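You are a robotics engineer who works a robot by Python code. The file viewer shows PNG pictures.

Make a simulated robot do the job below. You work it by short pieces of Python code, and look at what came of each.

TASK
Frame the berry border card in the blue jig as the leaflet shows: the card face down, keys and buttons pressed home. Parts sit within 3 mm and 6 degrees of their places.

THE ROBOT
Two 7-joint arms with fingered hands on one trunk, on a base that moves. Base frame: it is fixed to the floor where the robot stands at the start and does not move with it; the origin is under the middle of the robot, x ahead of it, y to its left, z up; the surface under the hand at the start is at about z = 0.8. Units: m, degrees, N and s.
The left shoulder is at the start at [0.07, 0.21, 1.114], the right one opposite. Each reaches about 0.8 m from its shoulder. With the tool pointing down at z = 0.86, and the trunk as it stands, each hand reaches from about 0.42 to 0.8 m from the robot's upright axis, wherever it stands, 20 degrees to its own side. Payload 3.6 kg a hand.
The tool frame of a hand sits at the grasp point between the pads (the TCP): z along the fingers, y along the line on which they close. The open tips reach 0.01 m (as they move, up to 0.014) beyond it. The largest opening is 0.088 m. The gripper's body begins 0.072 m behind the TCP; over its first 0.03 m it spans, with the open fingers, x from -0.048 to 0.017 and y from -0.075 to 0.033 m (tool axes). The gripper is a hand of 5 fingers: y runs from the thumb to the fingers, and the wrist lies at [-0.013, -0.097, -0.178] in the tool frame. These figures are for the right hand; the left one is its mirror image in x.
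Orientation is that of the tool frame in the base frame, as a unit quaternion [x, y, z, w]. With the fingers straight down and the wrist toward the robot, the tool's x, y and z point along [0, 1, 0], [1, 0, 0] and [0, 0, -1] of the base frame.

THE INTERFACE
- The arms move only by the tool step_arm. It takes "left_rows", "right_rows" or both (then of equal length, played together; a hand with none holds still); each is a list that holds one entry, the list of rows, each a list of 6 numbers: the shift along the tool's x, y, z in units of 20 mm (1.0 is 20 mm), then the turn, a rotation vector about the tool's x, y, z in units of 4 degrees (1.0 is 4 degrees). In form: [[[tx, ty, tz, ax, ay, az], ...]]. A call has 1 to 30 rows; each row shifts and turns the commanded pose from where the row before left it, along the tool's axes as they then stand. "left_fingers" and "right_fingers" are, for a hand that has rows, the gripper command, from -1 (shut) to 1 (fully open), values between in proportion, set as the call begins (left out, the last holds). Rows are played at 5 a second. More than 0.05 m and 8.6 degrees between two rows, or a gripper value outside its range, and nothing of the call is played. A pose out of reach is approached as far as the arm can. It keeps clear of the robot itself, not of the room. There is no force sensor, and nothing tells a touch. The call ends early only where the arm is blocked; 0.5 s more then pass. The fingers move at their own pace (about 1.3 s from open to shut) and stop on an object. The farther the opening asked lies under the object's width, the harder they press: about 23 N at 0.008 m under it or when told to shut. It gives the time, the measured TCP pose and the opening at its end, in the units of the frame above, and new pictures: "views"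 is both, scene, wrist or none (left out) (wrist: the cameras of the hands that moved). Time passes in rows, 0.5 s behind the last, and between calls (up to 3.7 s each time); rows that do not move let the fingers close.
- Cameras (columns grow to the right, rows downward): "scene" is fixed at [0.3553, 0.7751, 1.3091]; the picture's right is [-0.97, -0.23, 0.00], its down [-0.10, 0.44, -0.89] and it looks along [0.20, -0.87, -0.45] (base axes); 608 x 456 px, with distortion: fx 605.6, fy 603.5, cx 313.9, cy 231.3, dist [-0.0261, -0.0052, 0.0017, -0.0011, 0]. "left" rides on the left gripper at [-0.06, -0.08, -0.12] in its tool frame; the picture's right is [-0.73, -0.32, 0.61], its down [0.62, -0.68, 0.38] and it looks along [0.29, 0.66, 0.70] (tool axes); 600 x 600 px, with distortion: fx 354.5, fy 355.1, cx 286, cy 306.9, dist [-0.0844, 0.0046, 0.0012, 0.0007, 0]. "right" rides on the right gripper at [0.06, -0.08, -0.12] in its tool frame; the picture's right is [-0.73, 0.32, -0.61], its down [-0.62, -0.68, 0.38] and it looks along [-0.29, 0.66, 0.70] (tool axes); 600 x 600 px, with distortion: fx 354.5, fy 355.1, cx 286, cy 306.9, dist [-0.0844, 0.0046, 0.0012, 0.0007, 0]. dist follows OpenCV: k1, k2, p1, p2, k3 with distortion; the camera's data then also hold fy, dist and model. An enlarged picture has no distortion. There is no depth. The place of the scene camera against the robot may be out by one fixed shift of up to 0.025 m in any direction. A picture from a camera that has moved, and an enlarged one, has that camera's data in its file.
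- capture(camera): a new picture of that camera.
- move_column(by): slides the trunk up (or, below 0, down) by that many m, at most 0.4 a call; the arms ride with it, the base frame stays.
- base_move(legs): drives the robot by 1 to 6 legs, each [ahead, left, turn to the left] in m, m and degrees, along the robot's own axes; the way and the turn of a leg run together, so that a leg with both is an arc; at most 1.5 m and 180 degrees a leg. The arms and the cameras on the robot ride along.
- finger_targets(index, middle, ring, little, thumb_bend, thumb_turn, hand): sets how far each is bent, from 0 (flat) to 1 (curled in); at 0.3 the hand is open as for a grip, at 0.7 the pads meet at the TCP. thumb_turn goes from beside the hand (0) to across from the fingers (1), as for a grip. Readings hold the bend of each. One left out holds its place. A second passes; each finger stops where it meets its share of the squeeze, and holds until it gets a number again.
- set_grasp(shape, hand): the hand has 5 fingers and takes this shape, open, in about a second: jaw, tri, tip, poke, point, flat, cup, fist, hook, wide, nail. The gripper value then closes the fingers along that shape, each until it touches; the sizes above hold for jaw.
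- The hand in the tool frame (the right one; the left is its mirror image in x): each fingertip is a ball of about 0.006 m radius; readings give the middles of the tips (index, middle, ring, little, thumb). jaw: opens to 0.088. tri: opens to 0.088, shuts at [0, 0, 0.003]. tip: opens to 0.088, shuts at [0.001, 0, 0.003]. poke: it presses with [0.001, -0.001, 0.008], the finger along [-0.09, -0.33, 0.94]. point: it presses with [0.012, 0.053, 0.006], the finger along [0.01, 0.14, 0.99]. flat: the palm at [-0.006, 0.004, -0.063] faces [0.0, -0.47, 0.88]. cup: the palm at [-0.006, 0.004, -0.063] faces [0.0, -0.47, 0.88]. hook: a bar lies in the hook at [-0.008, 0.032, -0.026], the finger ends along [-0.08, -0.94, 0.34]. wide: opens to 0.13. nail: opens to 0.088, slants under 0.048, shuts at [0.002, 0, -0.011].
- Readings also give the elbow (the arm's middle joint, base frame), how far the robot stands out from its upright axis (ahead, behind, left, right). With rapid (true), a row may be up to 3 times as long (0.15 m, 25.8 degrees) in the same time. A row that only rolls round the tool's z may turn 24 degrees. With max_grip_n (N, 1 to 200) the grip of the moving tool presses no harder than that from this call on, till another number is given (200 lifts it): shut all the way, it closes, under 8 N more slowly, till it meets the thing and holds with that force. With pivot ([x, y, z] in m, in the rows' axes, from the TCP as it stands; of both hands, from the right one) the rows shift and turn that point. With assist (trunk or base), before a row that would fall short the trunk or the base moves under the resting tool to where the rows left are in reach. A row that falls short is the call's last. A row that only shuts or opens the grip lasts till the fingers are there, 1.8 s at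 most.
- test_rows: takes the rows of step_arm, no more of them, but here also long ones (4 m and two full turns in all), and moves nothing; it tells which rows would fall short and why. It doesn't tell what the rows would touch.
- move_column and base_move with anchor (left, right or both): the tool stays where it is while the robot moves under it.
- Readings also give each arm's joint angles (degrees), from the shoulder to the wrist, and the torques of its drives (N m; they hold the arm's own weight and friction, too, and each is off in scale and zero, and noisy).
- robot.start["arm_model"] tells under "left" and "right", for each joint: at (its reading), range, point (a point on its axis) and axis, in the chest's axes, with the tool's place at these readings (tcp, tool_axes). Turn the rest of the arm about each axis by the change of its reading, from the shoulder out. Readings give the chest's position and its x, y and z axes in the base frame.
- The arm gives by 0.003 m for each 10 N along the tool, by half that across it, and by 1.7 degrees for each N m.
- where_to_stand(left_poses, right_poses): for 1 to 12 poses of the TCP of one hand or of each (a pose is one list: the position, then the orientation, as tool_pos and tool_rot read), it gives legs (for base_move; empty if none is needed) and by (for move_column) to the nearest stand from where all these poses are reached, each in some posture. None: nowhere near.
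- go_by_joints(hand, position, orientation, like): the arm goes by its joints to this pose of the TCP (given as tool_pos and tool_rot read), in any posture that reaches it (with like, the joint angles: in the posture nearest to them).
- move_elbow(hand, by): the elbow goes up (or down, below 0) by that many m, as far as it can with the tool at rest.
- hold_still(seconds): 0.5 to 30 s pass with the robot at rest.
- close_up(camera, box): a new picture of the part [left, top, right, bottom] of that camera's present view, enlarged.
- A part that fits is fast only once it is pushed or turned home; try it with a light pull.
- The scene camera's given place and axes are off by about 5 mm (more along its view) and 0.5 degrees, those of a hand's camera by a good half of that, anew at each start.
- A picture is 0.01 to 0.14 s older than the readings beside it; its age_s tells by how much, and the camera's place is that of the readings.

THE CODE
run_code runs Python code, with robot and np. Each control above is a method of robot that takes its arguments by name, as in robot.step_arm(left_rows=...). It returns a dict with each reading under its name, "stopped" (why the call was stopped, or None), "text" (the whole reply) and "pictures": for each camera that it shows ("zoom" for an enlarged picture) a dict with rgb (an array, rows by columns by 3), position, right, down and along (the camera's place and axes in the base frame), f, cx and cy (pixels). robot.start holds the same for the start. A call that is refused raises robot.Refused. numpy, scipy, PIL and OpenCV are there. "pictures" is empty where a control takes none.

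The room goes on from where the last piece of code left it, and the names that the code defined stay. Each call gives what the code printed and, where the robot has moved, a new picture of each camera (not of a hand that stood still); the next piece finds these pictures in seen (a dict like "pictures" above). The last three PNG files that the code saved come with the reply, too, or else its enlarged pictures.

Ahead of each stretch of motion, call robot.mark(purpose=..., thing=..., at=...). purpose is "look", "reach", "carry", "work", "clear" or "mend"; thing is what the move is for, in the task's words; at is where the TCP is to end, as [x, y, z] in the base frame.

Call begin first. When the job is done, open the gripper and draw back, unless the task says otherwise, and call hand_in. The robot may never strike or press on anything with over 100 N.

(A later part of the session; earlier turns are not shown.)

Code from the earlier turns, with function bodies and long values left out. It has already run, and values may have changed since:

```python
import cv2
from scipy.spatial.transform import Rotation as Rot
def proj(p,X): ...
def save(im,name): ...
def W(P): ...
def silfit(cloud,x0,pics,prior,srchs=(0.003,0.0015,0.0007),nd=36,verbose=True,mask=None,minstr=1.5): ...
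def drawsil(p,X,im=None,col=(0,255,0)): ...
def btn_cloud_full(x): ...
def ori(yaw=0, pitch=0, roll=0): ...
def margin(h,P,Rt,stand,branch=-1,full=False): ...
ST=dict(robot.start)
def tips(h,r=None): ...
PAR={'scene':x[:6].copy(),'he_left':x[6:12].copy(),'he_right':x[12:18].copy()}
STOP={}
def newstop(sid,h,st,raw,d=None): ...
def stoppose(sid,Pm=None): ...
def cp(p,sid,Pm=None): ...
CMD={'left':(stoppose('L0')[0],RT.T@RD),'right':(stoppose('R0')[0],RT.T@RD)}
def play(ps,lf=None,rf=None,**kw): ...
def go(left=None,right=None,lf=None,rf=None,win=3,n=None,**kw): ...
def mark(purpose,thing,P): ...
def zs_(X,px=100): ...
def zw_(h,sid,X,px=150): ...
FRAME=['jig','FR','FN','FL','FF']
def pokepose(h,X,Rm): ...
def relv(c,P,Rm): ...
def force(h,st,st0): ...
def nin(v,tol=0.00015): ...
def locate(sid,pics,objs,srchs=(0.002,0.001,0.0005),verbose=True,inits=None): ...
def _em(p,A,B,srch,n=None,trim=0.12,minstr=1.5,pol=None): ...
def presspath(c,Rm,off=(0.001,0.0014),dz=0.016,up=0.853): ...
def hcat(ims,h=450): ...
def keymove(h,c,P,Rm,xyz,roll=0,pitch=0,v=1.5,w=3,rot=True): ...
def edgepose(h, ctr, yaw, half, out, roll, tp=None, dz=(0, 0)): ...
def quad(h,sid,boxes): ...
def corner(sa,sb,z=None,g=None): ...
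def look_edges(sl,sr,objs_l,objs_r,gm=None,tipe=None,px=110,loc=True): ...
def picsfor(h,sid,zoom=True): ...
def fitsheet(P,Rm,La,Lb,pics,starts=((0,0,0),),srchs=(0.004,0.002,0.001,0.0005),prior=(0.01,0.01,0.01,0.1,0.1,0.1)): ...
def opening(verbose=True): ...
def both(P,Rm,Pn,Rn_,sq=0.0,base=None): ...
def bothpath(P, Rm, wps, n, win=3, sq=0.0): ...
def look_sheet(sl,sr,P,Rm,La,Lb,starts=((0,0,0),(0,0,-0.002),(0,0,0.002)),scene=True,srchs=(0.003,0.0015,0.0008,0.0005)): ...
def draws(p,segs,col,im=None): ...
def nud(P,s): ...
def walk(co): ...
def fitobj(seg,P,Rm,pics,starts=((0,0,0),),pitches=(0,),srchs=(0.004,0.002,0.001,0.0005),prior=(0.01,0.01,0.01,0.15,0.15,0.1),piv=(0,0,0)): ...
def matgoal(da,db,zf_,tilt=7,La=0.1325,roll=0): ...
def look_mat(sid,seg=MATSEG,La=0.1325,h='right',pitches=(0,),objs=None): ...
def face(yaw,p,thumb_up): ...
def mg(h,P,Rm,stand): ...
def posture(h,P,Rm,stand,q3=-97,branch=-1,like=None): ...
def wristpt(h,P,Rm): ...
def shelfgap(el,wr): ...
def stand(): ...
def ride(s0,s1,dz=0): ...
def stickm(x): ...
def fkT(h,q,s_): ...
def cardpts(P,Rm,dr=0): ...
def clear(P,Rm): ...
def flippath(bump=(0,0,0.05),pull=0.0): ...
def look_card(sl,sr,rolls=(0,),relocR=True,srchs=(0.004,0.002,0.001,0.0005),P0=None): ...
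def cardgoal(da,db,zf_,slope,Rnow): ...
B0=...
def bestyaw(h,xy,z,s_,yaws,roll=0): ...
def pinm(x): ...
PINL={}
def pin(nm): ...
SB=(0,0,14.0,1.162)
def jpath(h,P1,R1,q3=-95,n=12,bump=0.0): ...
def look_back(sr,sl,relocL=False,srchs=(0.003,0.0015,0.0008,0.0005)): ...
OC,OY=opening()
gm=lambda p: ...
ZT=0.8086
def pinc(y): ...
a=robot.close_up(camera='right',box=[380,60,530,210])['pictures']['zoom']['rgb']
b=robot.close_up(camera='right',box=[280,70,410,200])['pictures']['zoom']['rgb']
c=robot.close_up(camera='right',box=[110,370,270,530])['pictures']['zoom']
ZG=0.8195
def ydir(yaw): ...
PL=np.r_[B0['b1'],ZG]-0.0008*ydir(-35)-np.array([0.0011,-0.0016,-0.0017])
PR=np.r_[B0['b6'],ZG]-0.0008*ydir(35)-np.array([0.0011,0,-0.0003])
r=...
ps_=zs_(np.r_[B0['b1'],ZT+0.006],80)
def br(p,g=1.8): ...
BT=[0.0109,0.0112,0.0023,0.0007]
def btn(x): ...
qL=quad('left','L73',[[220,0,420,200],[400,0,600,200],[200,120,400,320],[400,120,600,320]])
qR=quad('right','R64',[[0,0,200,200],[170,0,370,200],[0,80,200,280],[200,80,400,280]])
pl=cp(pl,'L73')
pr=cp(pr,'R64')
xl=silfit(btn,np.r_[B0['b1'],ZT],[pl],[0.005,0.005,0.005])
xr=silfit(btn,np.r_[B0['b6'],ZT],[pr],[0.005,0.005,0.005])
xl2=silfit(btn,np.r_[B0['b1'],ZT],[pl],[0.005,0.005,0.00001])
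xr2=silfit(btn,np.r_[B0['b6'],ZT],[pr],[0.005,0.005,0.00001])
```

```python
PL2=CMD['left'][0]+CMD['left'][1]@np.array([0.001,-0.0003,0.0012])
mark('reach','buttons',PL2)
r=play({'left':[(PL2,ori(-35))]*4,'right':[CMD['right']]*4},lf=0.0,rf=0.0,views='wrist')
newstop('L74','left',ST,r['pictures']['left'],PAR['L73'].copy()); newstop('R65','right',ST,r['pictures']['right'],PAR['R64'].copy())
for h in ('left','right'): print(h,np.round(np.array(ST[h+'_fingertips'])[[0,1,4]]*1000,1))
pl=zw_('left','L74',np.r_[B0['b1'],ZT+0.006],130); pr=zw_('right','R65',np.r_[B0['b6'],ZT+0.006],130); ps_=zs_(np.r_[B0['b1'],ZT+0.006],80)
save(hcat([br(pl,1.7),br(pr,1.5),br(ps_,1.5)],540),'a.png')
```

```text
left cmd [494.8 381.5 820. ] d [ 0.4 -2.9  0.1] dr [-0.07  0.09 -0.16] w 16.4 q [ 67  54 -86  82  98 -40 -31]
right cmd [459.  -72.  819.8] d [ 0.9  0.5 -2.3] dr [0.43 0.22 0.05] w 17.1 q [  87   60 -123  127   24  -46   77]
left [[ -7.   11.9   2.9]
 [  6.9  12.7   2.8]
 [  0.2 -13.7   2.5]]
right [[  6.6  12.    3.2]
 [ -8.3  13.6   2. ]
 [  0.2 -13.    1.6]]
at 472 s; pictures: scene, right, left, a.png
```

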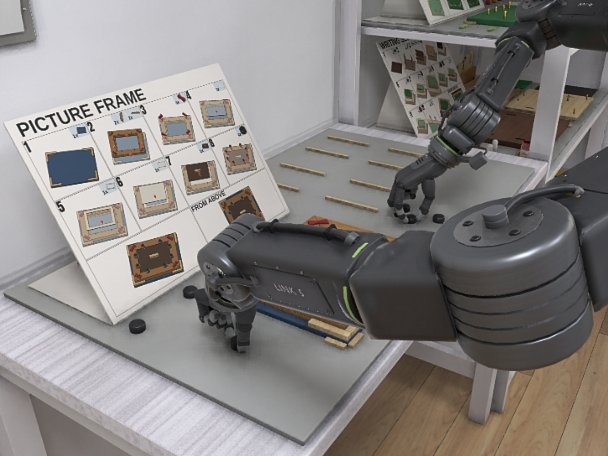

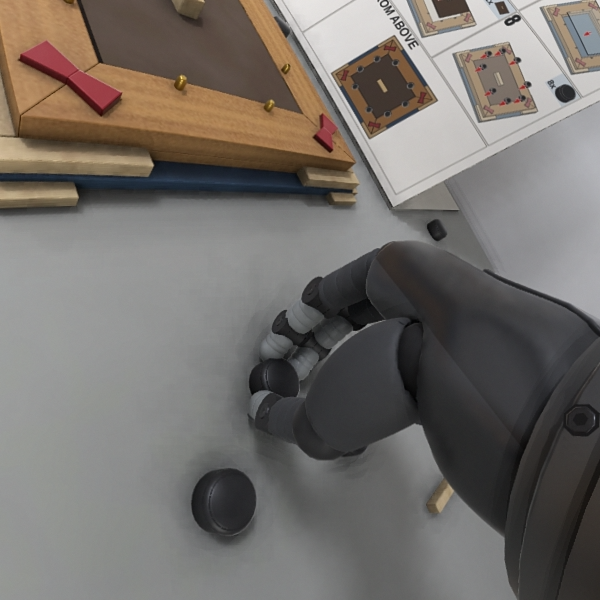

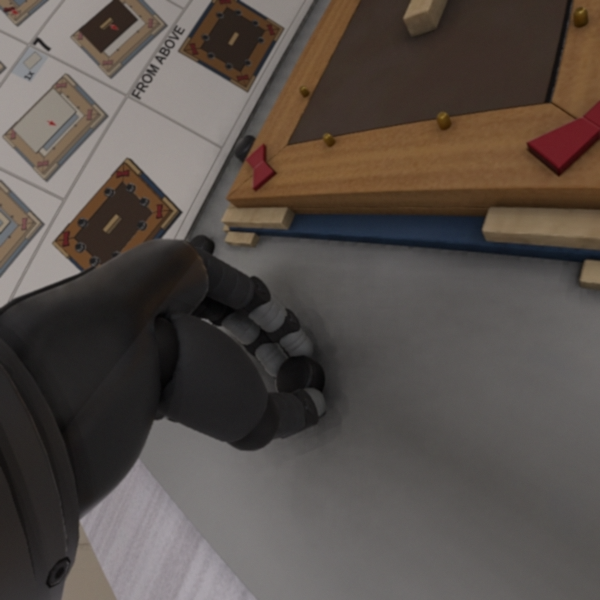

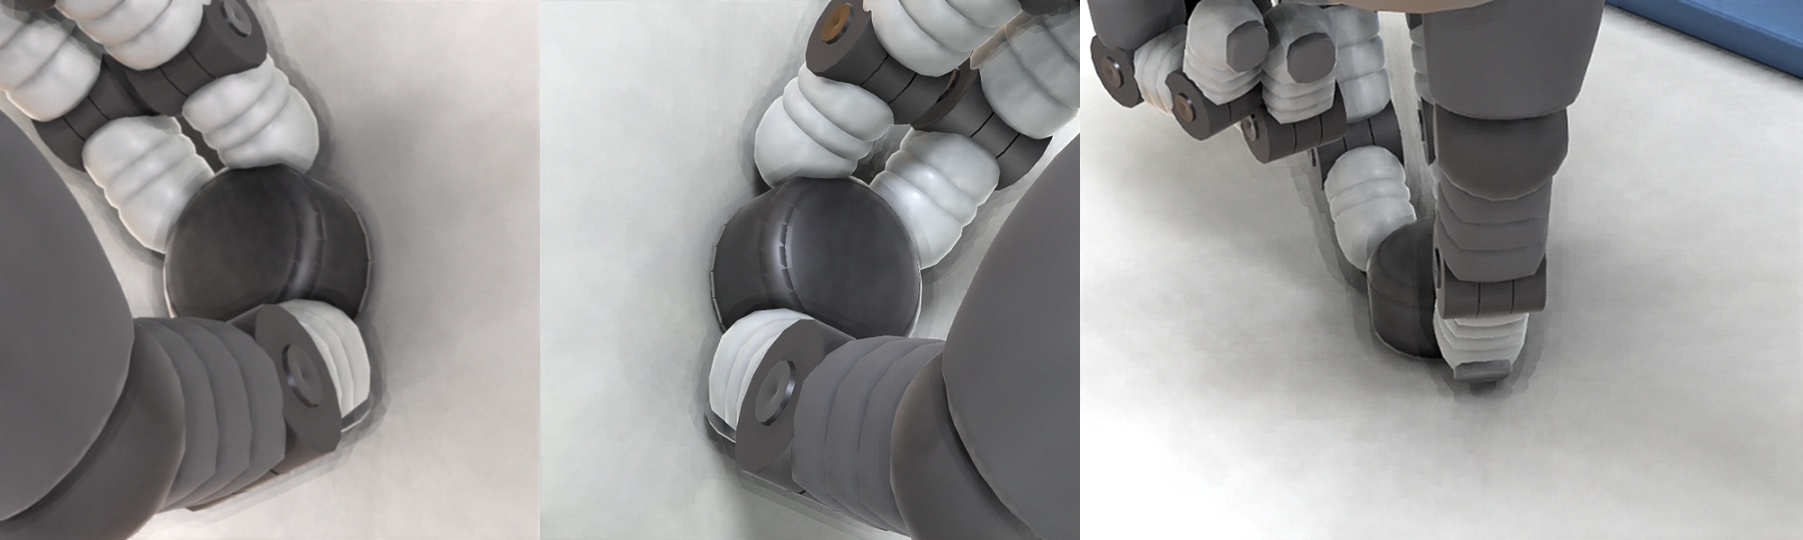

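```python
BR={'left':0.0107,'right':0.0109}
def btn5(h):
    def f(x):
        X=btn_cloud_full(np.r_[0,0,-0.0056,BR[h],BT[1:]])
        return X@Rot.from_rotvec([x[3]*10,x[4]*10,0]).as_matrix().T+x[:3]+[0,0,0.0056]
    return f
def mtop(p,u,nr): return p['sid']=='scene' or nr[1]<0.25
qL=quad('left','L74',[[220,0,420,200],[400,0,600,200],[200,120,400,320],[400,120,600,320]])
qR=quad('right','R65',[[0,0,200,200],[170,0,370,200],[0,80,200,280],[200,80,400,280]])
v=locate('L74',qL,FRAME); v=locate('R65',qR,FRAME)
pl=cp(pl,'L74'); pr=cp(pr,'R65')
out=[];BH={}
for h,sid,p,b in (('left','L74',pl,'b1'),('right','R65',pr,'b6')):
    x=silfit(btn5(h),np.r_[B0[b],ZT,0,0],[p],[0.005,0.005,0.00001,1e-6,1e-6],nd=72,mask=mtop,srchs=(0.002,0.001,0.0005))
    x2=silfit(btn5(h),x,[p],[0.005,0.005,0.0005,0.01,0.01],nd=72,mask=mtop,srchs=(0.001,0.0005))
    P,Rm=stoppose(sid); BH[h]=Rm.T@(x[:3]-P); print(sid,np.round(P*1000,1),np.round(BH[h]*1000,2),'tilt',np.round(np.degrees(x2[3:]*10),1))
    out.append(drawsil(p,btn5(h)(x),br(p,1.6)))
REFP={'left':pl,'right':pr}
save(hcat(out,700),'a.png')
for h,nm,yw in (('left','NLp',-35),('left','NLp',-20),('right','RN',35)):
    print(h,nm,yw,[round(margin(h,pin(nm)+[0,0,dz],ori(yw),SB),1) for dz in (0,0.04)])
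```

```text
L74 scores [295, 128, 269, 74] true-cmd [ 0.93 -2.76 -1.29] [-0.1   0.04 -0.19] true-read [ 0.5   0.17 -1.39]
R65 scores [334, 332, 133, 282] true-cmd [ 0.47 -0.12 -1.26] [0.42 0.22 0.15] true-read [-0.42 -0.62  1.04]
sil [495.81 379.47 808.6   -0.     0.  ] n [41] med 0.10 mm inl 0.85
sil [495.91 379.51 808.46  -4.08   2.2 ] n [41] med 0.05 mm inl 0.90
L74 [495.8 378.7 818.7] [ 0.67 -0.41 10.11] tilt [-2.3  1.3]
sil [461.27 -72.96 808.6    0.     0.  ] n [41] med 0.12 mm inl 0.85
sil [461.26 -72.97 808.76   1.46   5.88] n [41] med 0.05 mm inl 0.85
R65 [459.5 -72.1 818.5] [-1.77  0.98  9.93] tilt [0.8 3.4]
left NLp -35 [np.float64(28.7), np.float64(25.3)]
left NLp -20 [np.float64(24.9), np.float64(21.4)]
right RN 35 [np.float64(25.8), np.float64(25.0)]
at 472 s; pictures: a.png
```

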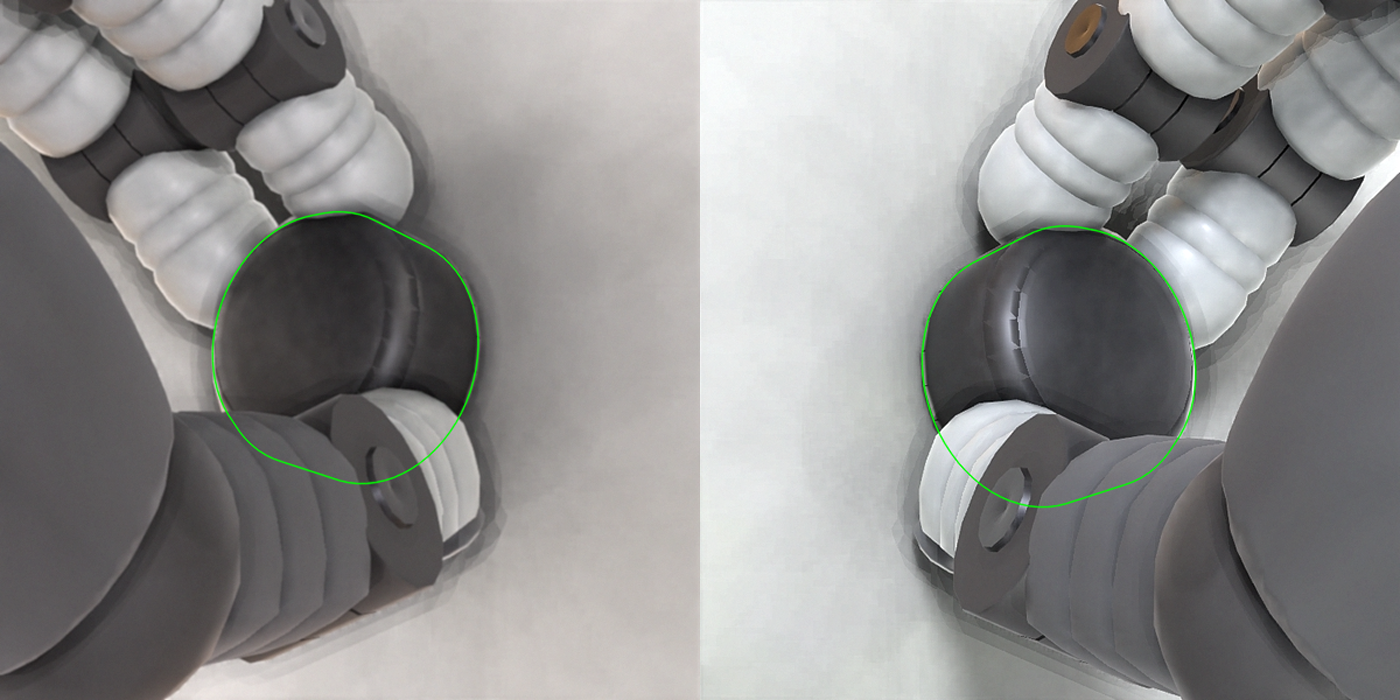

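```python
def over(h,nm,yw,gap,off=(0,0,0),R=None):
    Rm=ori(yw) if R is None else R
    return pin(nm)+[0,0,0.0063+gap]-Rm@BH[h]-np.array(off)
GL=over('left','NLp',-35,0.019,(0.0005,-0.001,-0.001)); GR=over('right','RN',35,0.019,(0.0005,0.0005,-0.0005))
print(GL,GR)
mark('carry','buttons',GL)
cl,cr=CMD['left'][0],CMD['right'][0]
def arc(P0,P1,R0,R1,zc,up=0.03):
    d=P1-P0; d[2]=0; L=np.linalg.norm(d); u=d/L
    return [(P0+[0,0,0.012],R0,8),(np.r_[P0[:2]+u[:2]*0.004,P0[2]+up],R0,16),(np.r_[P0[:2]+u[:2]*0.03,zc],R0 ,24,7),(np.r_[P1[:2]-u[:2]*0.015,zc],R1,28,7),(np.r_[P1[:2],zc-0.005],R1,14),(P1,R1,8)]
r=go(left=arc(cl,GL,ori(-35),ori(-35),0.884),right=arc(cr,GR,ori(35),ori(35),0.884),views='wrist')
newstop('L75','left',ST,r['pictures']['left']); newstop('R66','right',ST,r['pictures']['right'])
```

```text
[0.4186 0.217  0.8711] [0.4592 0.076  0.8704]
left cmd [418.6 217.  871.1] d [ 0.7  0.1 -0.4] dr [-0.07  0.09 -0.16] w 13.1 q [ 72  54 -91 120  59 -47  24]
right cmd [459.2  76.  870.4] d [-0.   2.3  0.4] dr [0.21 0.29 0.05] w 13.7 q [  92   33 -115  120   39  -60   86]
at 475 s; pictures: scene, right, left
```

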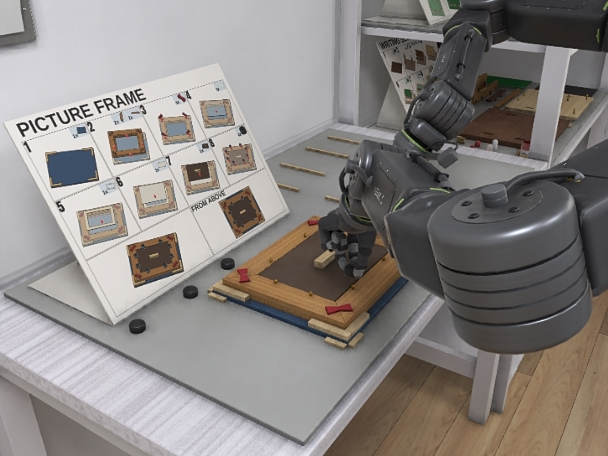

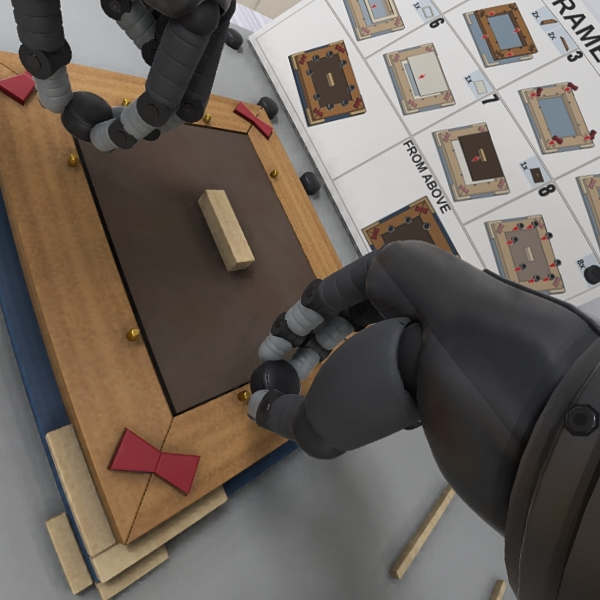

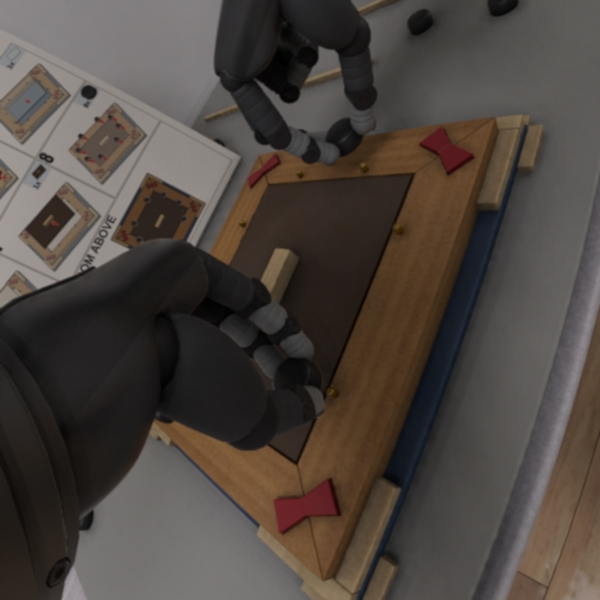

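```python
PLt,RLt=stoppose('L75'); PRt,RRt=stoppose('R66')
XL=PLt+RLt@np.array([0,0,0.005]); XR=PRt+RRt@np.array([0,0,0.005])
a=zw_('left','L75',XL,120); b=zw_('right','R66',XL,120); c=zs_(XL,70)
d=zw_('right','R66',XR,120); e=zw_('left','L75',XR,100)
save(np.vstack([hcat([br(a,2),br(b,1.6),br(c,1.8)[:,76:532]],560),hcat([br(d,1.6),br(e,2),br(e,2)*0],560)]),'a.png')
for h in ('left','right'): print(h,np.round(np.array(ST[h+'_fingertips'])[[0,1,4]]*1000,1))
print({k:v for k,v in ST.items() if 'finger' in k and 'tips' not in k})
```

```text
Traceback (most recent call last):
  File "code199", line 5, in <module>
    save(np.vstack([hcat([br(a,2),br(b,1.6),br(c,1.8)[:,76:532]],560),hcat([br(d,1.6),br(e,2),br(e,2)*0],560)]),'a.png')
         ~~~~~~~~~^^^^^^^^^^^^^^^^^^^^^^^^^^^^^^^^^^^^^^^^^^^^^^^^^^^^^^^^^^^^^^^^^^^^^^^^^^^^^^^^^^^^^^^^^^^^^
ValueError: all the input array dimensions except for the concatenation axis must match exactly, but along dimension 1, the array at index 0 has size 1682 and the array at index 1 has size 1680
at 475 s; pictures: 1220_zoom.png, 1221_zoom.png, 1222_zoom.png
```

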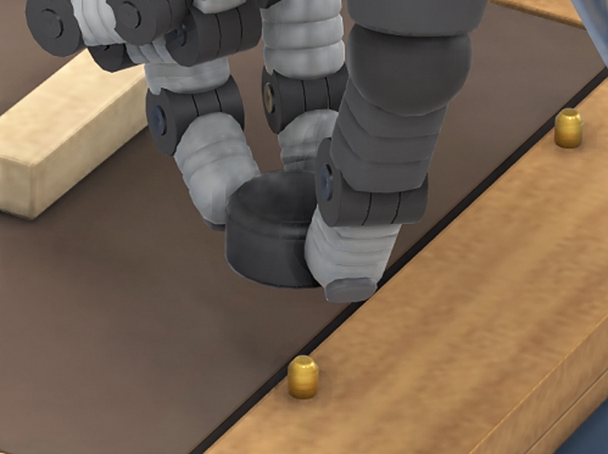

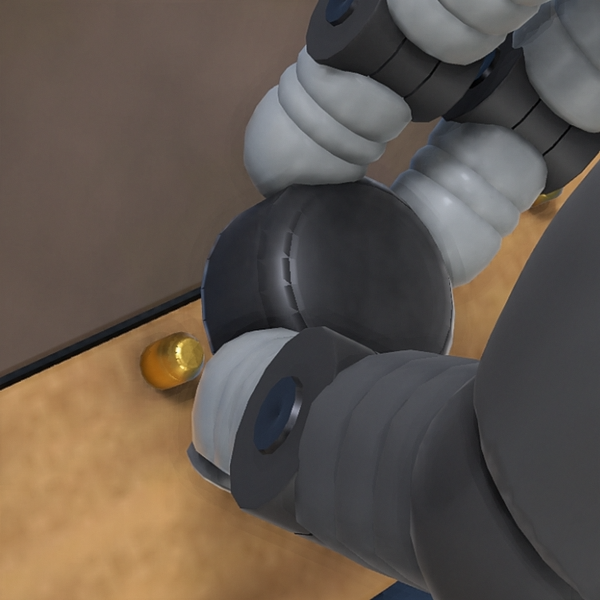

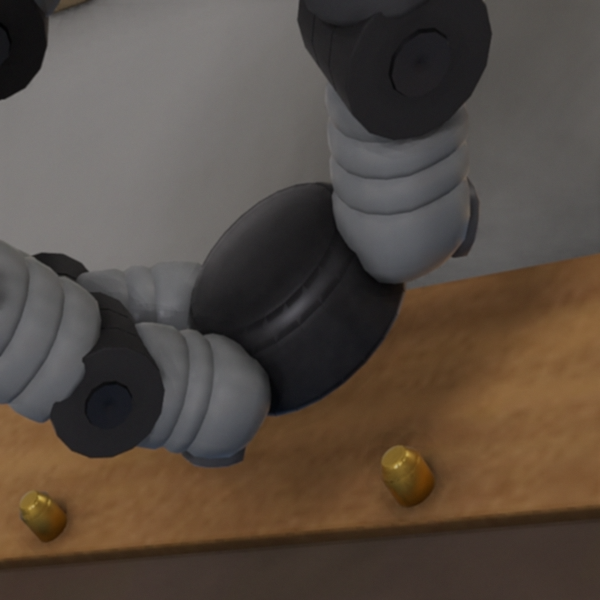

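```python
for h in ('left','right'): print(h,np.round(np.array(ST[h+'_fingertips'])[[0,1,4]]*1000,1))
qL=quad('left','L75',[[220,100,420,300],[380,100,580,300],[330,280,530,480],[240,400,440,600]])
qR=quad('right','R66',[[0,60,200,260],[170,60,370,260],[20,240,220,440],[30,400,230,600]])
v=locate('L75',qL,FRAME); v=locate('R66',qR,FRAME)
a=cp(a,'L75'); b=cp(b,'R66'); d=cp(d,'R66'); e=cp(e,'L75')
def pinfit(nm,pics,verbose=False):
    out=[]
    for p in pics:
        x=silfit(pinm,pin(nm)[:2],[p],[0.003,0.003],srchs=(0.0015,0.0008,0.0004),nd=24,verbose=verbose); out.append(x)
        print(nm,p['sid'],'seen-model',np.round((x-pin(nm)[:2])*1000,2))
    return out
pinfit('NLp',[a,b,c]); pinfit('RN',[d,e])
ims=[]
for h,sid,ps,nm in (('left','L75',[a,b,c],'NLp'),('right','R66',[d,e],'RN')):
    P,Rm=stoppose(sid); x0=np.r_[P+Rm@BH[h],0,0]
    for p in ps:
        im=drawsil(p,btn5(h)(x0),br(p,1.7)); im=drawsil(p,pinm(pin(nm)),im,(255,0,0)); ims.append(cv2.resize(im,(600,600)))
save(np.vstack([np.hstack(ims[:3]),np.hstack(ims[3:]+[ims[0]*0])]),'a.png')
```

```text
left [[ -6.3  10.9   2.8]
 [  8.7  13.6   2.5]
 [ -0.2 -12.8   2.8]]
right [[  6.4  10.7   3.6]
 [-10.   13.5   3.2]
 [  0.2 -13.    1.6]]
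L75 scores [242, 207, 191, 239] true-cmd [ 1.07 -0.73 -0.83] [-0.14  0.09 -0.27] true-read [ 0.41 -0.87 -0.48]
R66 scores [207, 180, 154, 136] true-cmd [-0.52  0.61 -0.26] [0.2  0.21 0.18] true-read [-0.47 -1.67 -0.68]
NLp L75 seen-model [ 0.2  -0.09]
NLp R66 seen-model [ 0.03 -0.06]
NLp scene seen-model [-0.03 -0.43]
RN R66 seen-model [0.02 0.1 ]
RN L75 seen-model [-0.16  0.12]
at 475 s; pictures: a.png
```

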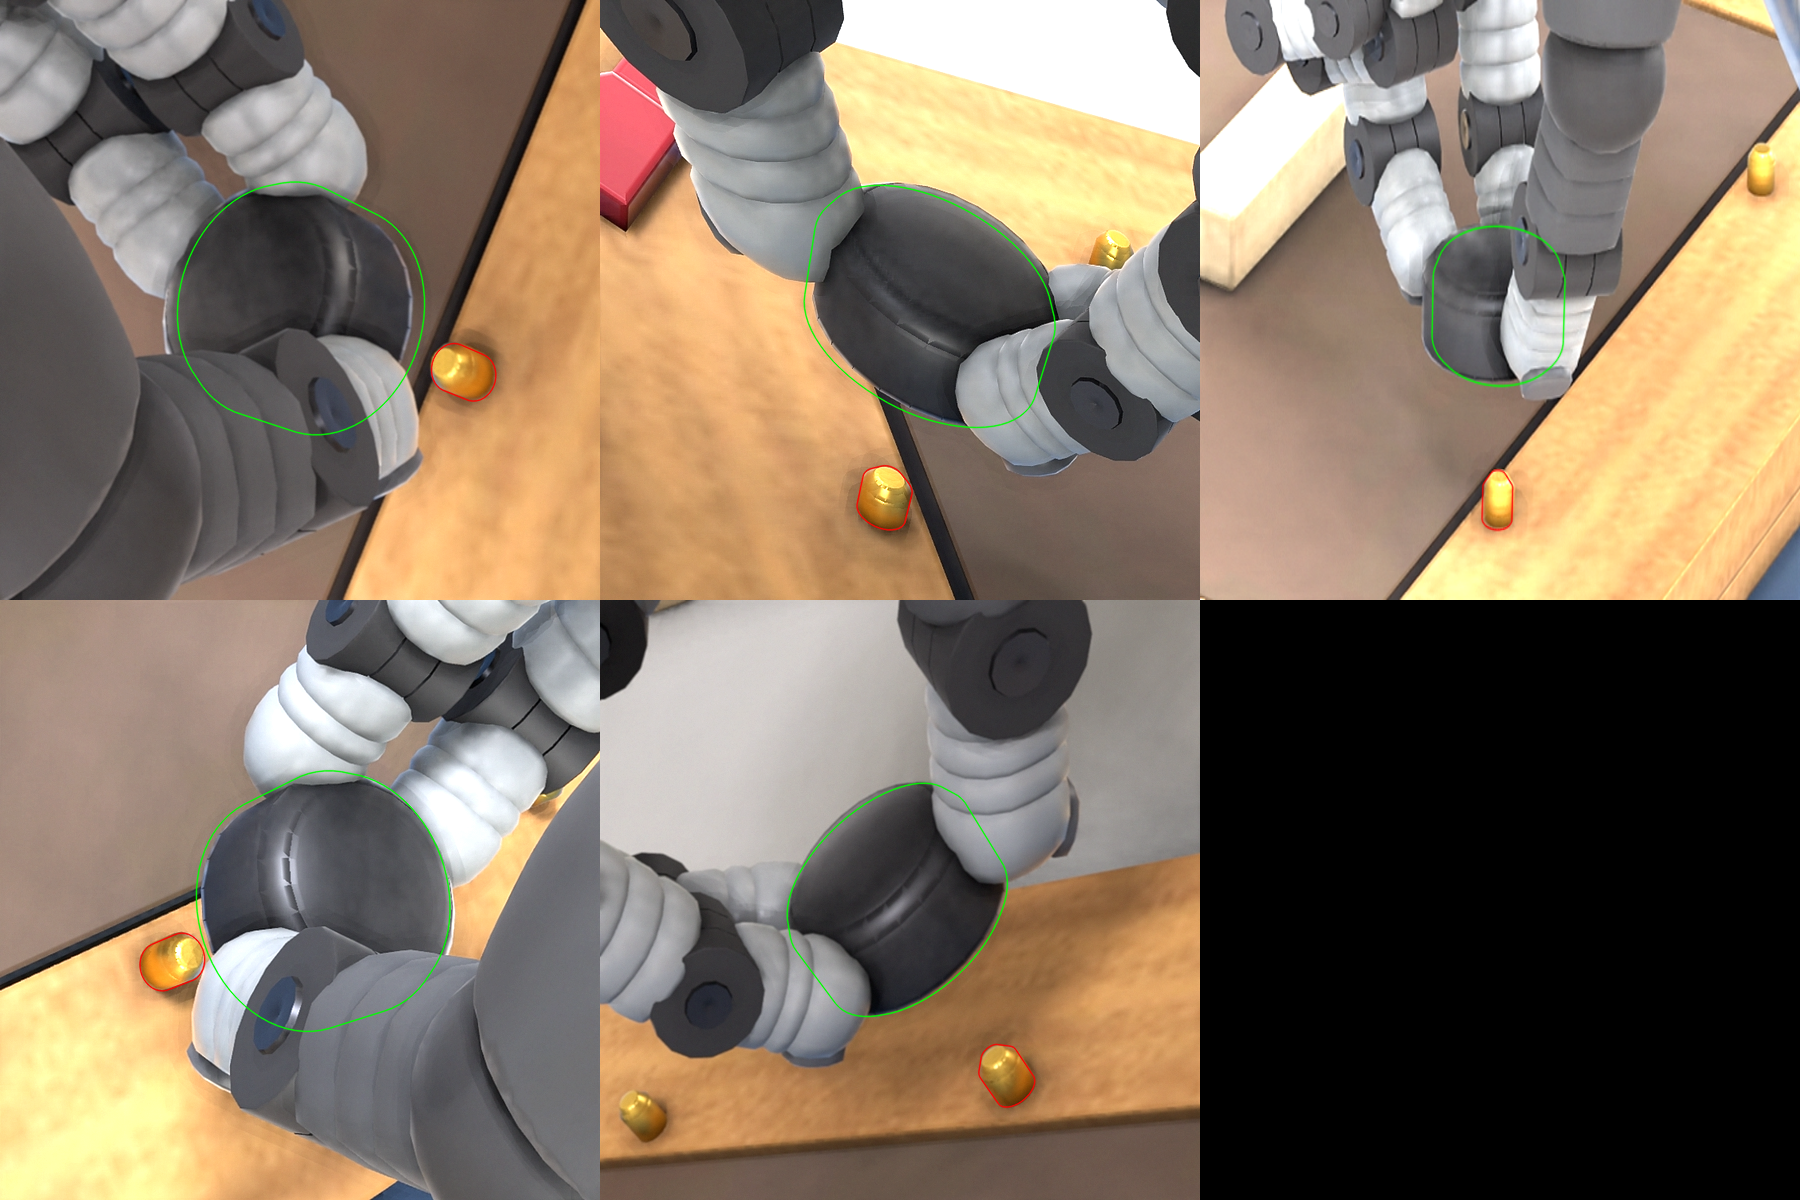

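```python
def fmask(h,sid,Xc):
    P,Rm=stoppose(sid); t=np.array(STOP[sid]['st'][h+'_fingertips'])[[0,1,4]]; sp=[]
    for i,tp in enumerate(t):
        dv=np.array([0,0.65,-0.76]) if i<2 else np.array([0,-0.42,-0.9])
        for s,rr in ((0.0005,0.0068),(0.006,0.0075),(0.012,0.0085),(0.019,0.009),(0.028,0.011)): sp.append((P+Rm@(tp+dv*s),rr,P+Rm@tp))
    def m(p,u,nr):
        al=np.array(p['along']); dc=np.linalg.norm(W(Xc)-p['position'])
        for X,rr,X0 in sp:
            if np.linalg.norm(W(X0)-p['position'])<dc+0.006:
                dd=(W(X)-p['position'])@al
                if np.linalg.norm(proj(p,W(X))[0]-u)<rr*p['f']/dd: return False
        return True
    return m
def fitbtn(h,sid,ps,x0=None,tp=0.01,draw=None,zp=0.003):
    P,Rm=stoppose(sid); x0=np.r_[P+Rm@BH[h],0,0] if x0 is None else x0
    m=fmask(h,sid,x0[:3]+[0,0,0.0056])
    x=silfit(btn5('right'),x0,ps,[0.003,0.003,zp,tp,tp],nd=72,mask=m,srchs=(0.002,0.001,0.0005))
    X=btn5('right')(x); Rb=Rot.from_rotvec([x[3]*10,x[4]*10,0]).as_matrix(); bot=x[:3]+[0,0,0.0056]-Rb[:,2]*0.0056
    print(h,'bottom',np.round(bot*1000,2),'tilt',np.round(np.degrees(x[3:]*10),1),'in tool',np.round(Rm.T@(bot-P)*1000,2),'axis in tool',np.round(np.degrees(Rm.T@Rb[:,2])[:2],1))
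    if draw is not None:
        for p in ps: draw.append(cv2.resize(drawsil(p,X,br(p,1.7)),(600,600)))
    return bot,Rb,x
ims=[]
bl,Rbl,xl=fitbtn('left','L75',[a,b,c],draw=ims); brr,Rbr,xr=fitbtn('right','R66',[d,e],draw=ims)
print(np.round((bl-pin('NLp'))*1000,2),np.round((brr-pin('RN'))*1000,2))
save(np.vstack([np.hstack(ims[:3]),np.hstack(ims[3:]+[ims[0]*0])]),'a.png')
```

```text
sil [421.06 217.3  860.2    3.64   8.14] n [30, 39, 39] med 0.11 mm inl 0.86
left bottom [420.6  217.5  860.22] tilt [2.1 4.7] in tool [1.6  0.09 9.99] axis in tool [0.8 5. ]
sil [461.08  75.18 859.85  -2.35   4.75] n [32, 39] med 0.07 mm inl 0.90
right bottom [460.81  75.04 859.86] tilt [-1.3  2.7] in tool [-2.55  0.91 10.25] axis in tool [-0.2  2.9]
[ 1.5   0.71 25.58] [-0.65 -0.53 25.21]
at 475 s; pictures: a.png
```

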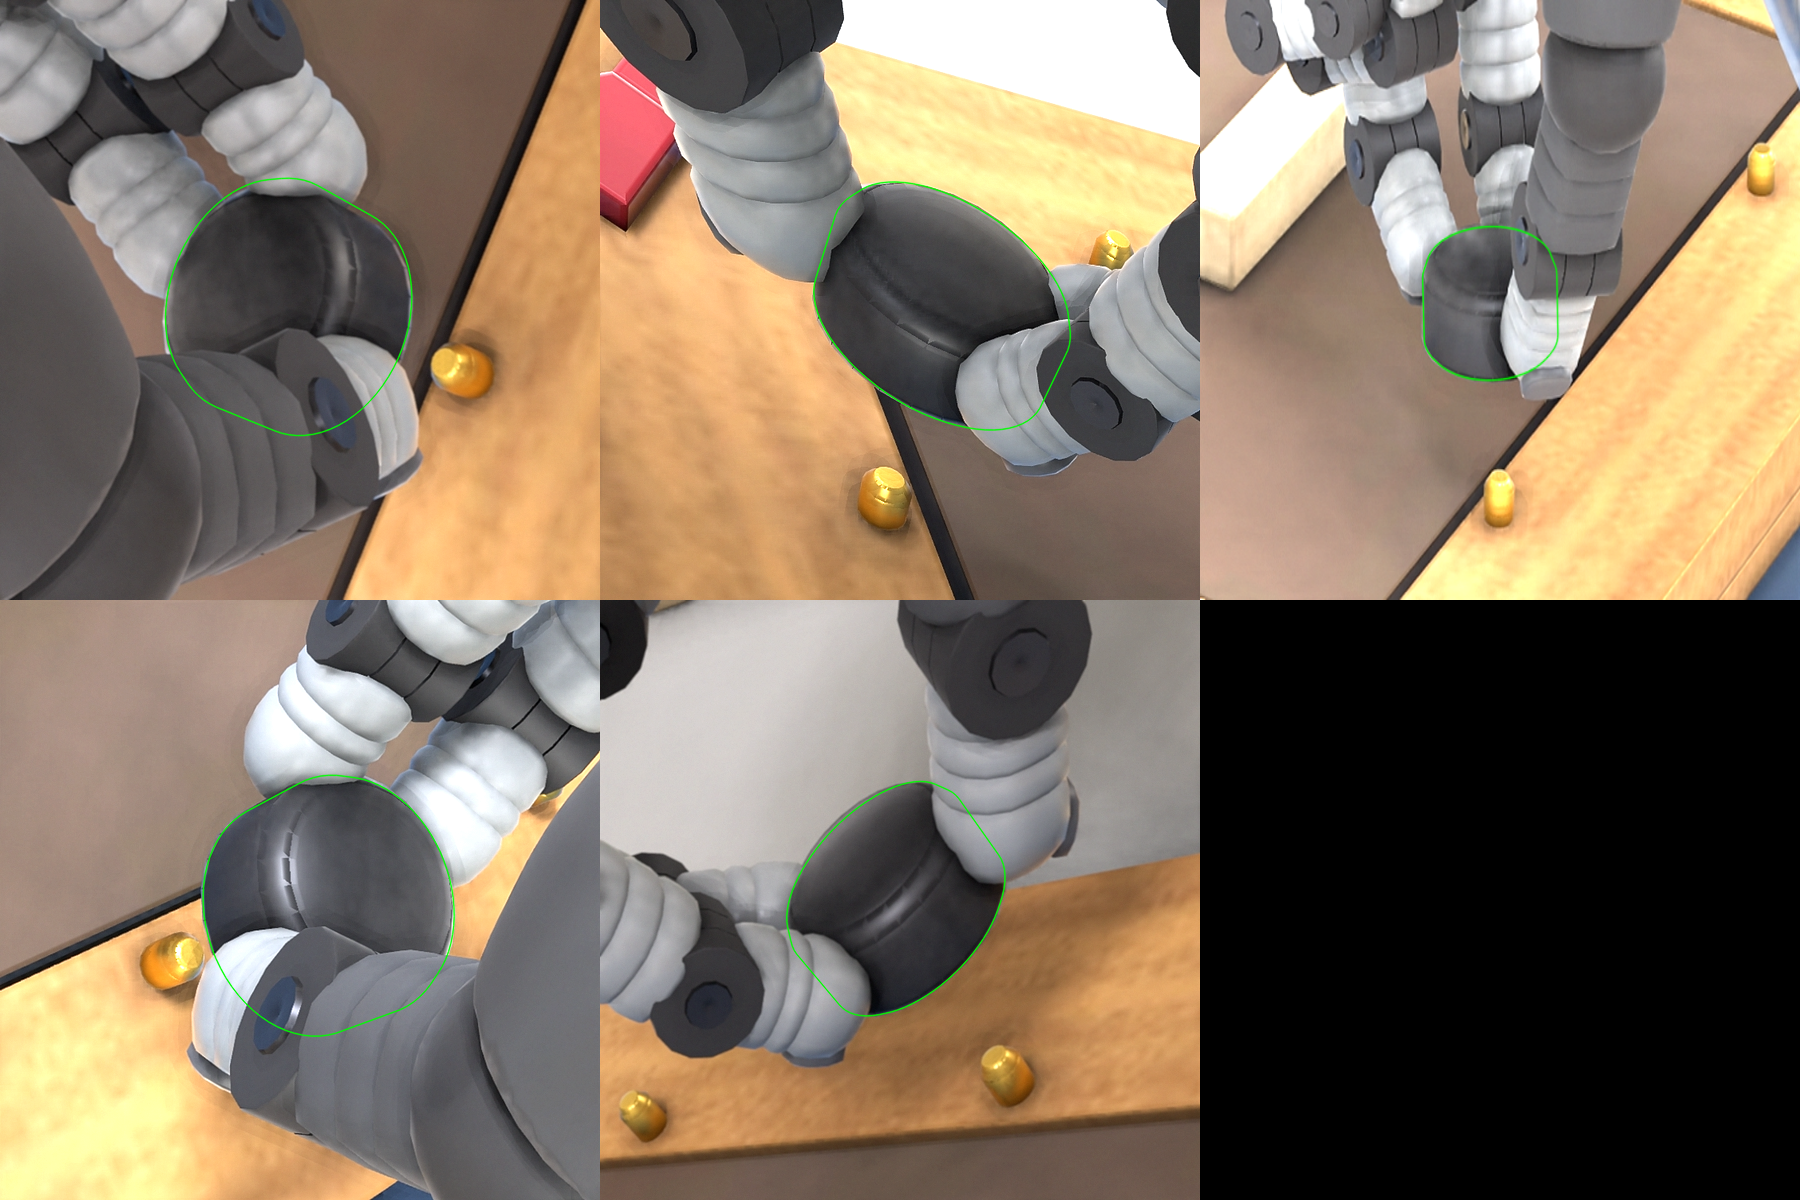

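```python
def aim(h,bot,Rb,nm,gap,k=0.7):
    ax=Rb[:,2]; rv=np.cross(ax,[0,0,1.])*k; dR=Rot.from_rotvec(rv).as_matrix(); Pc,Rc=CMD[h]
    return pin(nm)+[0,0,0.0063+gap]+dR@(Pc-bot),dR@Rc
gl=aim('left',bl,Rbl,'NLp',0.002); gr=aim('right',brr,Rbr,'RN',0.002)
for h,sid,bo in (('left','L75',bl),('right','R66',brr)):
    P,Rm=stoppose(sid); BH[h]=Rm.T@(bo-P)
mark('carry','buttons',gl[0])
r=go(left=[(gl[0]+[0,0,0.008],gl[1],6,2),(gl[0],gl[1],4)],right=[(gr[0]+[0,0,0.008],gr[1],6,2),(gr[0],gr[1],4)],views='wrist')
newstop('L76','left',ST,r['pictures']['left'],PAR['L75'].copy()); newstop('R67','right',ST,r['pictures']['right'],PAR['R66'].copy())
def frameboxes(h,sid,n=4,px=200):
    # choose zoom boxes that hold most of the frame's visible outline
    base=cp(robot.start['pictures'][h],sid); pts=[]
    for ha,hb in ((0.0685,0.0905),(0.1035,0.1255)):
        for t in np.linspace(-1,1,21):
            for q in ((ha*t,hb),(ha*t,-hb),(ha,hb*t),(-ha,hb*t)): pts.append([OC[0]+q[0],OC[1]+q[1],PAR['zf'][0]])
    uv=proj(base,W(np.array(pts))); ok=(uv>10).all(1)&(uv<590).all(1)
    uu=uv[:,0] if h=='left' else 586-uv[:,0]
    ok&=~((uu<325)&(uv[:,1]>235)&(uv[:,1]<470))&~((uu<130)&(uv[:,1]>235)); uv=uv[ok]; out=[]
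    for i in range(n):
        if len(uv)<3: break
        best=max(((int(((uv[:,0]>l+8)&(uv[:,0]<l+px-8)&(uv[:,1]>t+8)&(uv[:,1]<t+px-8)).sum()),l,t) for l in range(0,601-px,20) for t in range(0,601-px,20)))
        _,l,t=best; out.append([l,t,l+px,t+px]); uv=uv[~((uv[:,0]>l)&(uv[:,0]<l+px)&(uv[:,1]>t)&(uv[:,1]<t+px))]
    return out
def look2(sl,sr,jobs,scene=('left',),tp=0.01,x0s={}):
    sid={'left':sl,'right':sr}; res={}; ims=[]
    for h in sid:
        if sid[h]: locate(sid[h],quad(h,sid[h],frameboxes(h,sid[h])),FRAME)
    for h,nm in jobs.items():
        o='right' if h=='left' else 'left'; P,Rm=stoppose(sid[h]); X=P+Rm@BH[h]+[0,0,0.003]
        ps=[zw_(h,sid[h],X,120)]
        if sid[o]:
            u=proj(cp(robot.start['pictures'][o],sid[o]),W(X))[0]; uu=u[0] if o=='left' else 586-u[0]
            if (u>15).all() and (u<585).all() and not(uu<320 and u[1]>235): ps.append(zw_(o,sid[o],X,100))
        if h in scene: ps.append(zs_(X,70))
        res[h]=fitbtn(h,sid[h],ps,x0=x0s.get(h),draw=ims,tp=tp)+(ps,)
        print('   ',nm,'bottom-pinbase',np.round((res[h][0]-pin(nm))*1000,2),'tips',np.round(np.array(ST[h+'_fingertips'])[[0,1,4]]*1000,1).tolist())
    while len(ims)%3: ims.append(ims[0]*0)
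    save(np.vstack([np.hstack(ims[i:i+3]) for i in range(0,len(ims),3)]),'a.png'); return res
RS=look2('L76','R67',{'left':'NLp','right':'RN'})
```

```text
left cmd [416.4 216.6 853.7] d [-0.8 -1.7 -0.3] dr [-0.17  0.29 -0.28] w 13.6 q [ 68  56 -91 120  52 -42  26]
right cmd [459.5  76.3 853.4] d [0.4 1.2 1. ] dr [-0.02  0.28  0.05] w 14.1 q [  89   32 -116  119   33  -60   88]
L76 scores [208, 143, 119, 107] true-cmd [ 0.5  -0.94 -1.28] [-0.22  0.24 -0.39] true-read [ 1.28  0.77 -1.03]
R67 scores [230, 217, 256, 176] true-cmd [ 0.63  0.59 -0.26] [-0.13  0.22  0.1 ] true-read [ 0.22 -0.65 -1.24]
sil [419.02 217.77 843.19  -0.37   5.68] n [35, 31, 37] med 0.09 mm inl 0.83
left bottom [418.71 217.75 843.19] tilt [-0.2  3.3] in tool [ 2.7  -0.35  9.19] axis in tool [2.4 6. ]
    NLp bottom-pinbase [-0.4   0.96  8.55] tips [[-7.4, 10.3, 3.1], [8.8, 13.7, 3.2], [3.0, -12.7, 1.5]]
sil [462.81  75.12 843.23  -4.44   3.34] n [33, 33] med 0.05 mm inl 0.92
right bottom [462.62  74.87 843.23] tilt [-2.5  1.9] in tool [-3.07  0.58  9.97] axis in tool [0.7 4.9]
    RN bottom-pinbase [ 1.16 -0.7   8.59] tips [[6.4, 10.7, 3.6], [-10.0, 13.5, 3.2], [0.2, -13.0, 1.6]]
at 477 s; pictures: scene, right, left, a.png
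```

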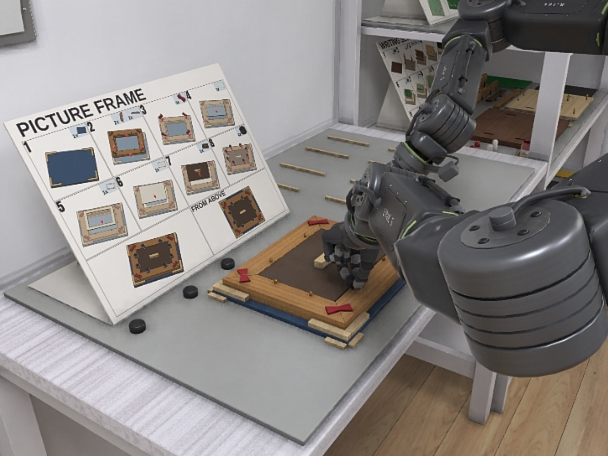

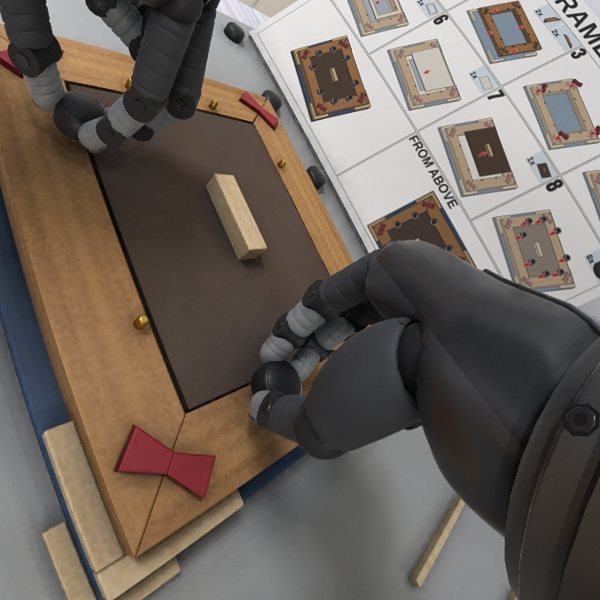

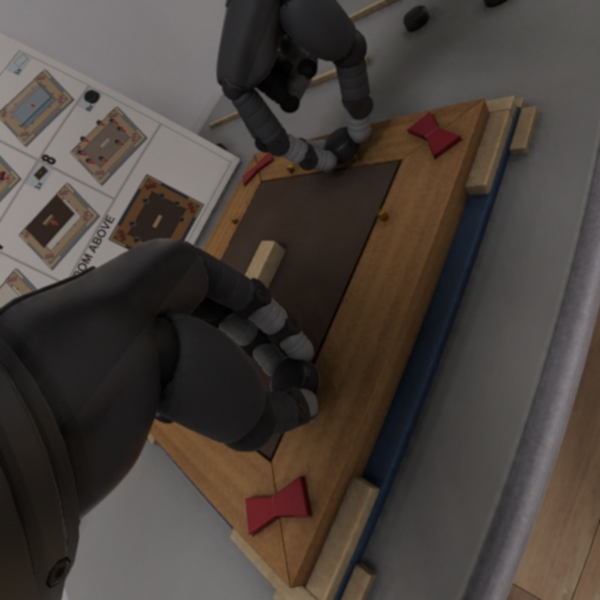

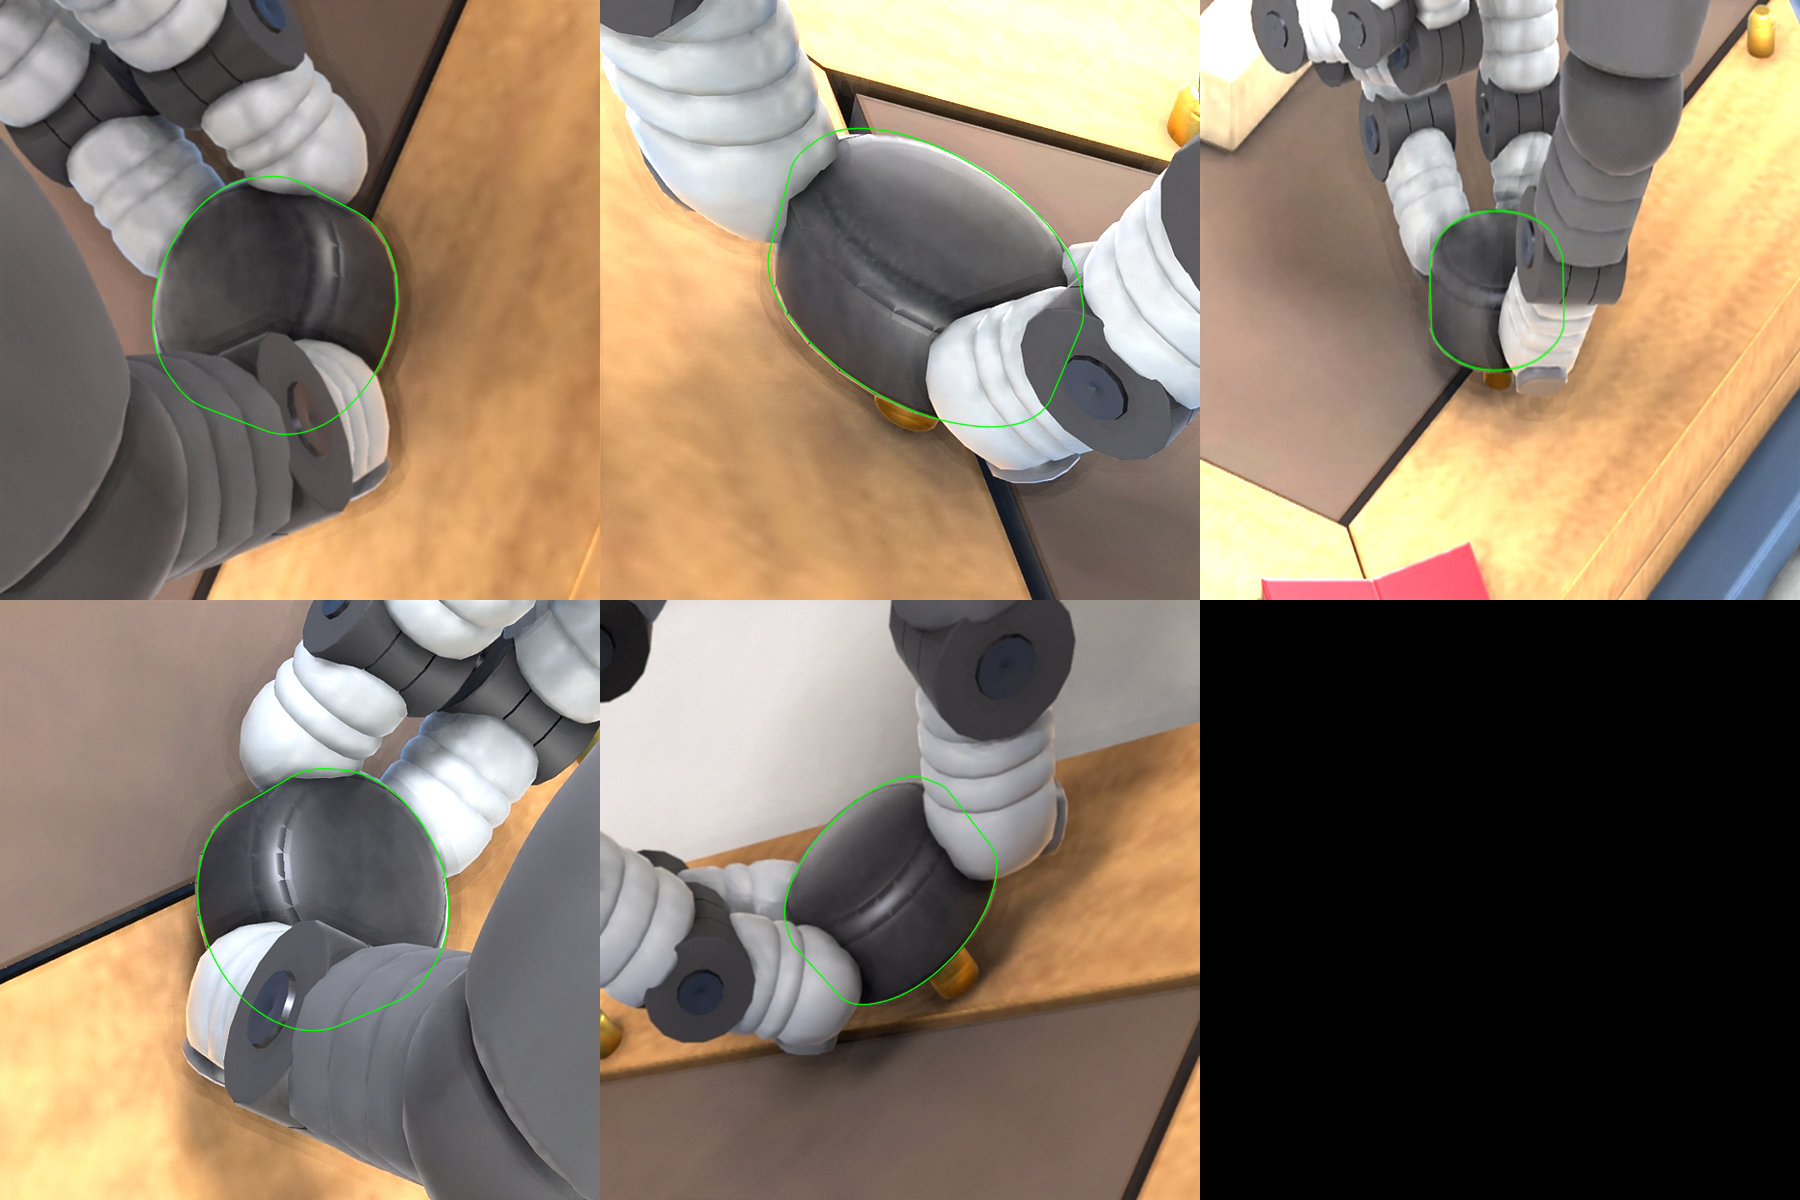

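```python
st0=dict(ST)
ps={}
for h,nm in (('left','NLp'),('right','RN')):
    bo,Rb=RS[h][:2]; P,Rm=stoppose({'left':'L76','right':'R67'}[h]); BH[h]=Rm.T@(bo-P)
    g=aim(h,bo,Rb,nm,0.001,k=0.4); ps[h]=[g,(g[0]-[0,0,0.001],g[1]),(g[0]-[0,0,0.0025],g[1]),(g[0]-[0,0,0.0043],g[1])]
mark('carry','buttons',ps['left'][-1][0])
r=play(ps,views='wrist')
newstop('L77','left',ST,r['pictures']['left'],PAR['L76'].copy()); newstop('R68','right',ST,r['pictures']['right'],PAR['R67'].copy())
for h in ps: print(h,'F',np.round(force(h,ST,st0)[0],1))
RS=look2('L77','R68',{'left':'NLp','right':'RN'})
```

```text
left cmd [416.6 215.6 848.1] d [-1.1 -0.6  1.3] dr [-0.59 -0.24 -0.38] w 12.2 q [ 67  56 -91 120  49 -40  27]
right cmd [458.2  76.8 847.8] d [-0.6  0.9  0.2] dr [0.38 0.22 0.  ] w 14.1 q [  87   33 -116  120   30  -60   90]
left F [-0.7  1.7  5.5]
right F [ 0.5  0.4 -1.1]
L77 scores [198, 193, 91, 228] true-cmd [-0.37 -1.05  1.4 ] [-0.52 -0.1  -0.26] true-read [ 0.73 -0.46  0.06]
R68 scores [224, 241, 237, 199] true-cmd [-0.02  0.74 -0.13] [0.3  0.23 0.13] true-read [ 0.55 -0.14 -0.32]
sil [421.27 215.19 840.38   5.67   6.44] n [18, 23, 41] med 0.13 mm inl 0.82
left bottom [420.91 215.51 840.4 ] tilt [3.2 3.7] in tool [3.31 2.47 9.36] axis in tool [0.6 9.7]
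    NLp bottom-pinbase [ 1.8  -1.28  5.76] tips [[-7.3, 5.5, 1.1], [12.4, 16.0, 2.9], [0.0, -9.3, 0.4]]
sil [461.13  75.75 837.49  -1.85  -1.87] n [31, 39] med 0.09 mm inl 0.97
right bottom [461.24  75.65 837.49] tilt [-1.1 -1.1] in tool [-3.44  0.84 10.23] axis in tool [1.9 3. ]
    RN bottom-pinbase [-0.23  0.08  2.85] tips [[6.0, 11.4, 2.2], [-9.2, 14.1, 2.5], [0.2, -13.0, 1.6]]
at 478 s; pictures: scene, right, left, a.png
```

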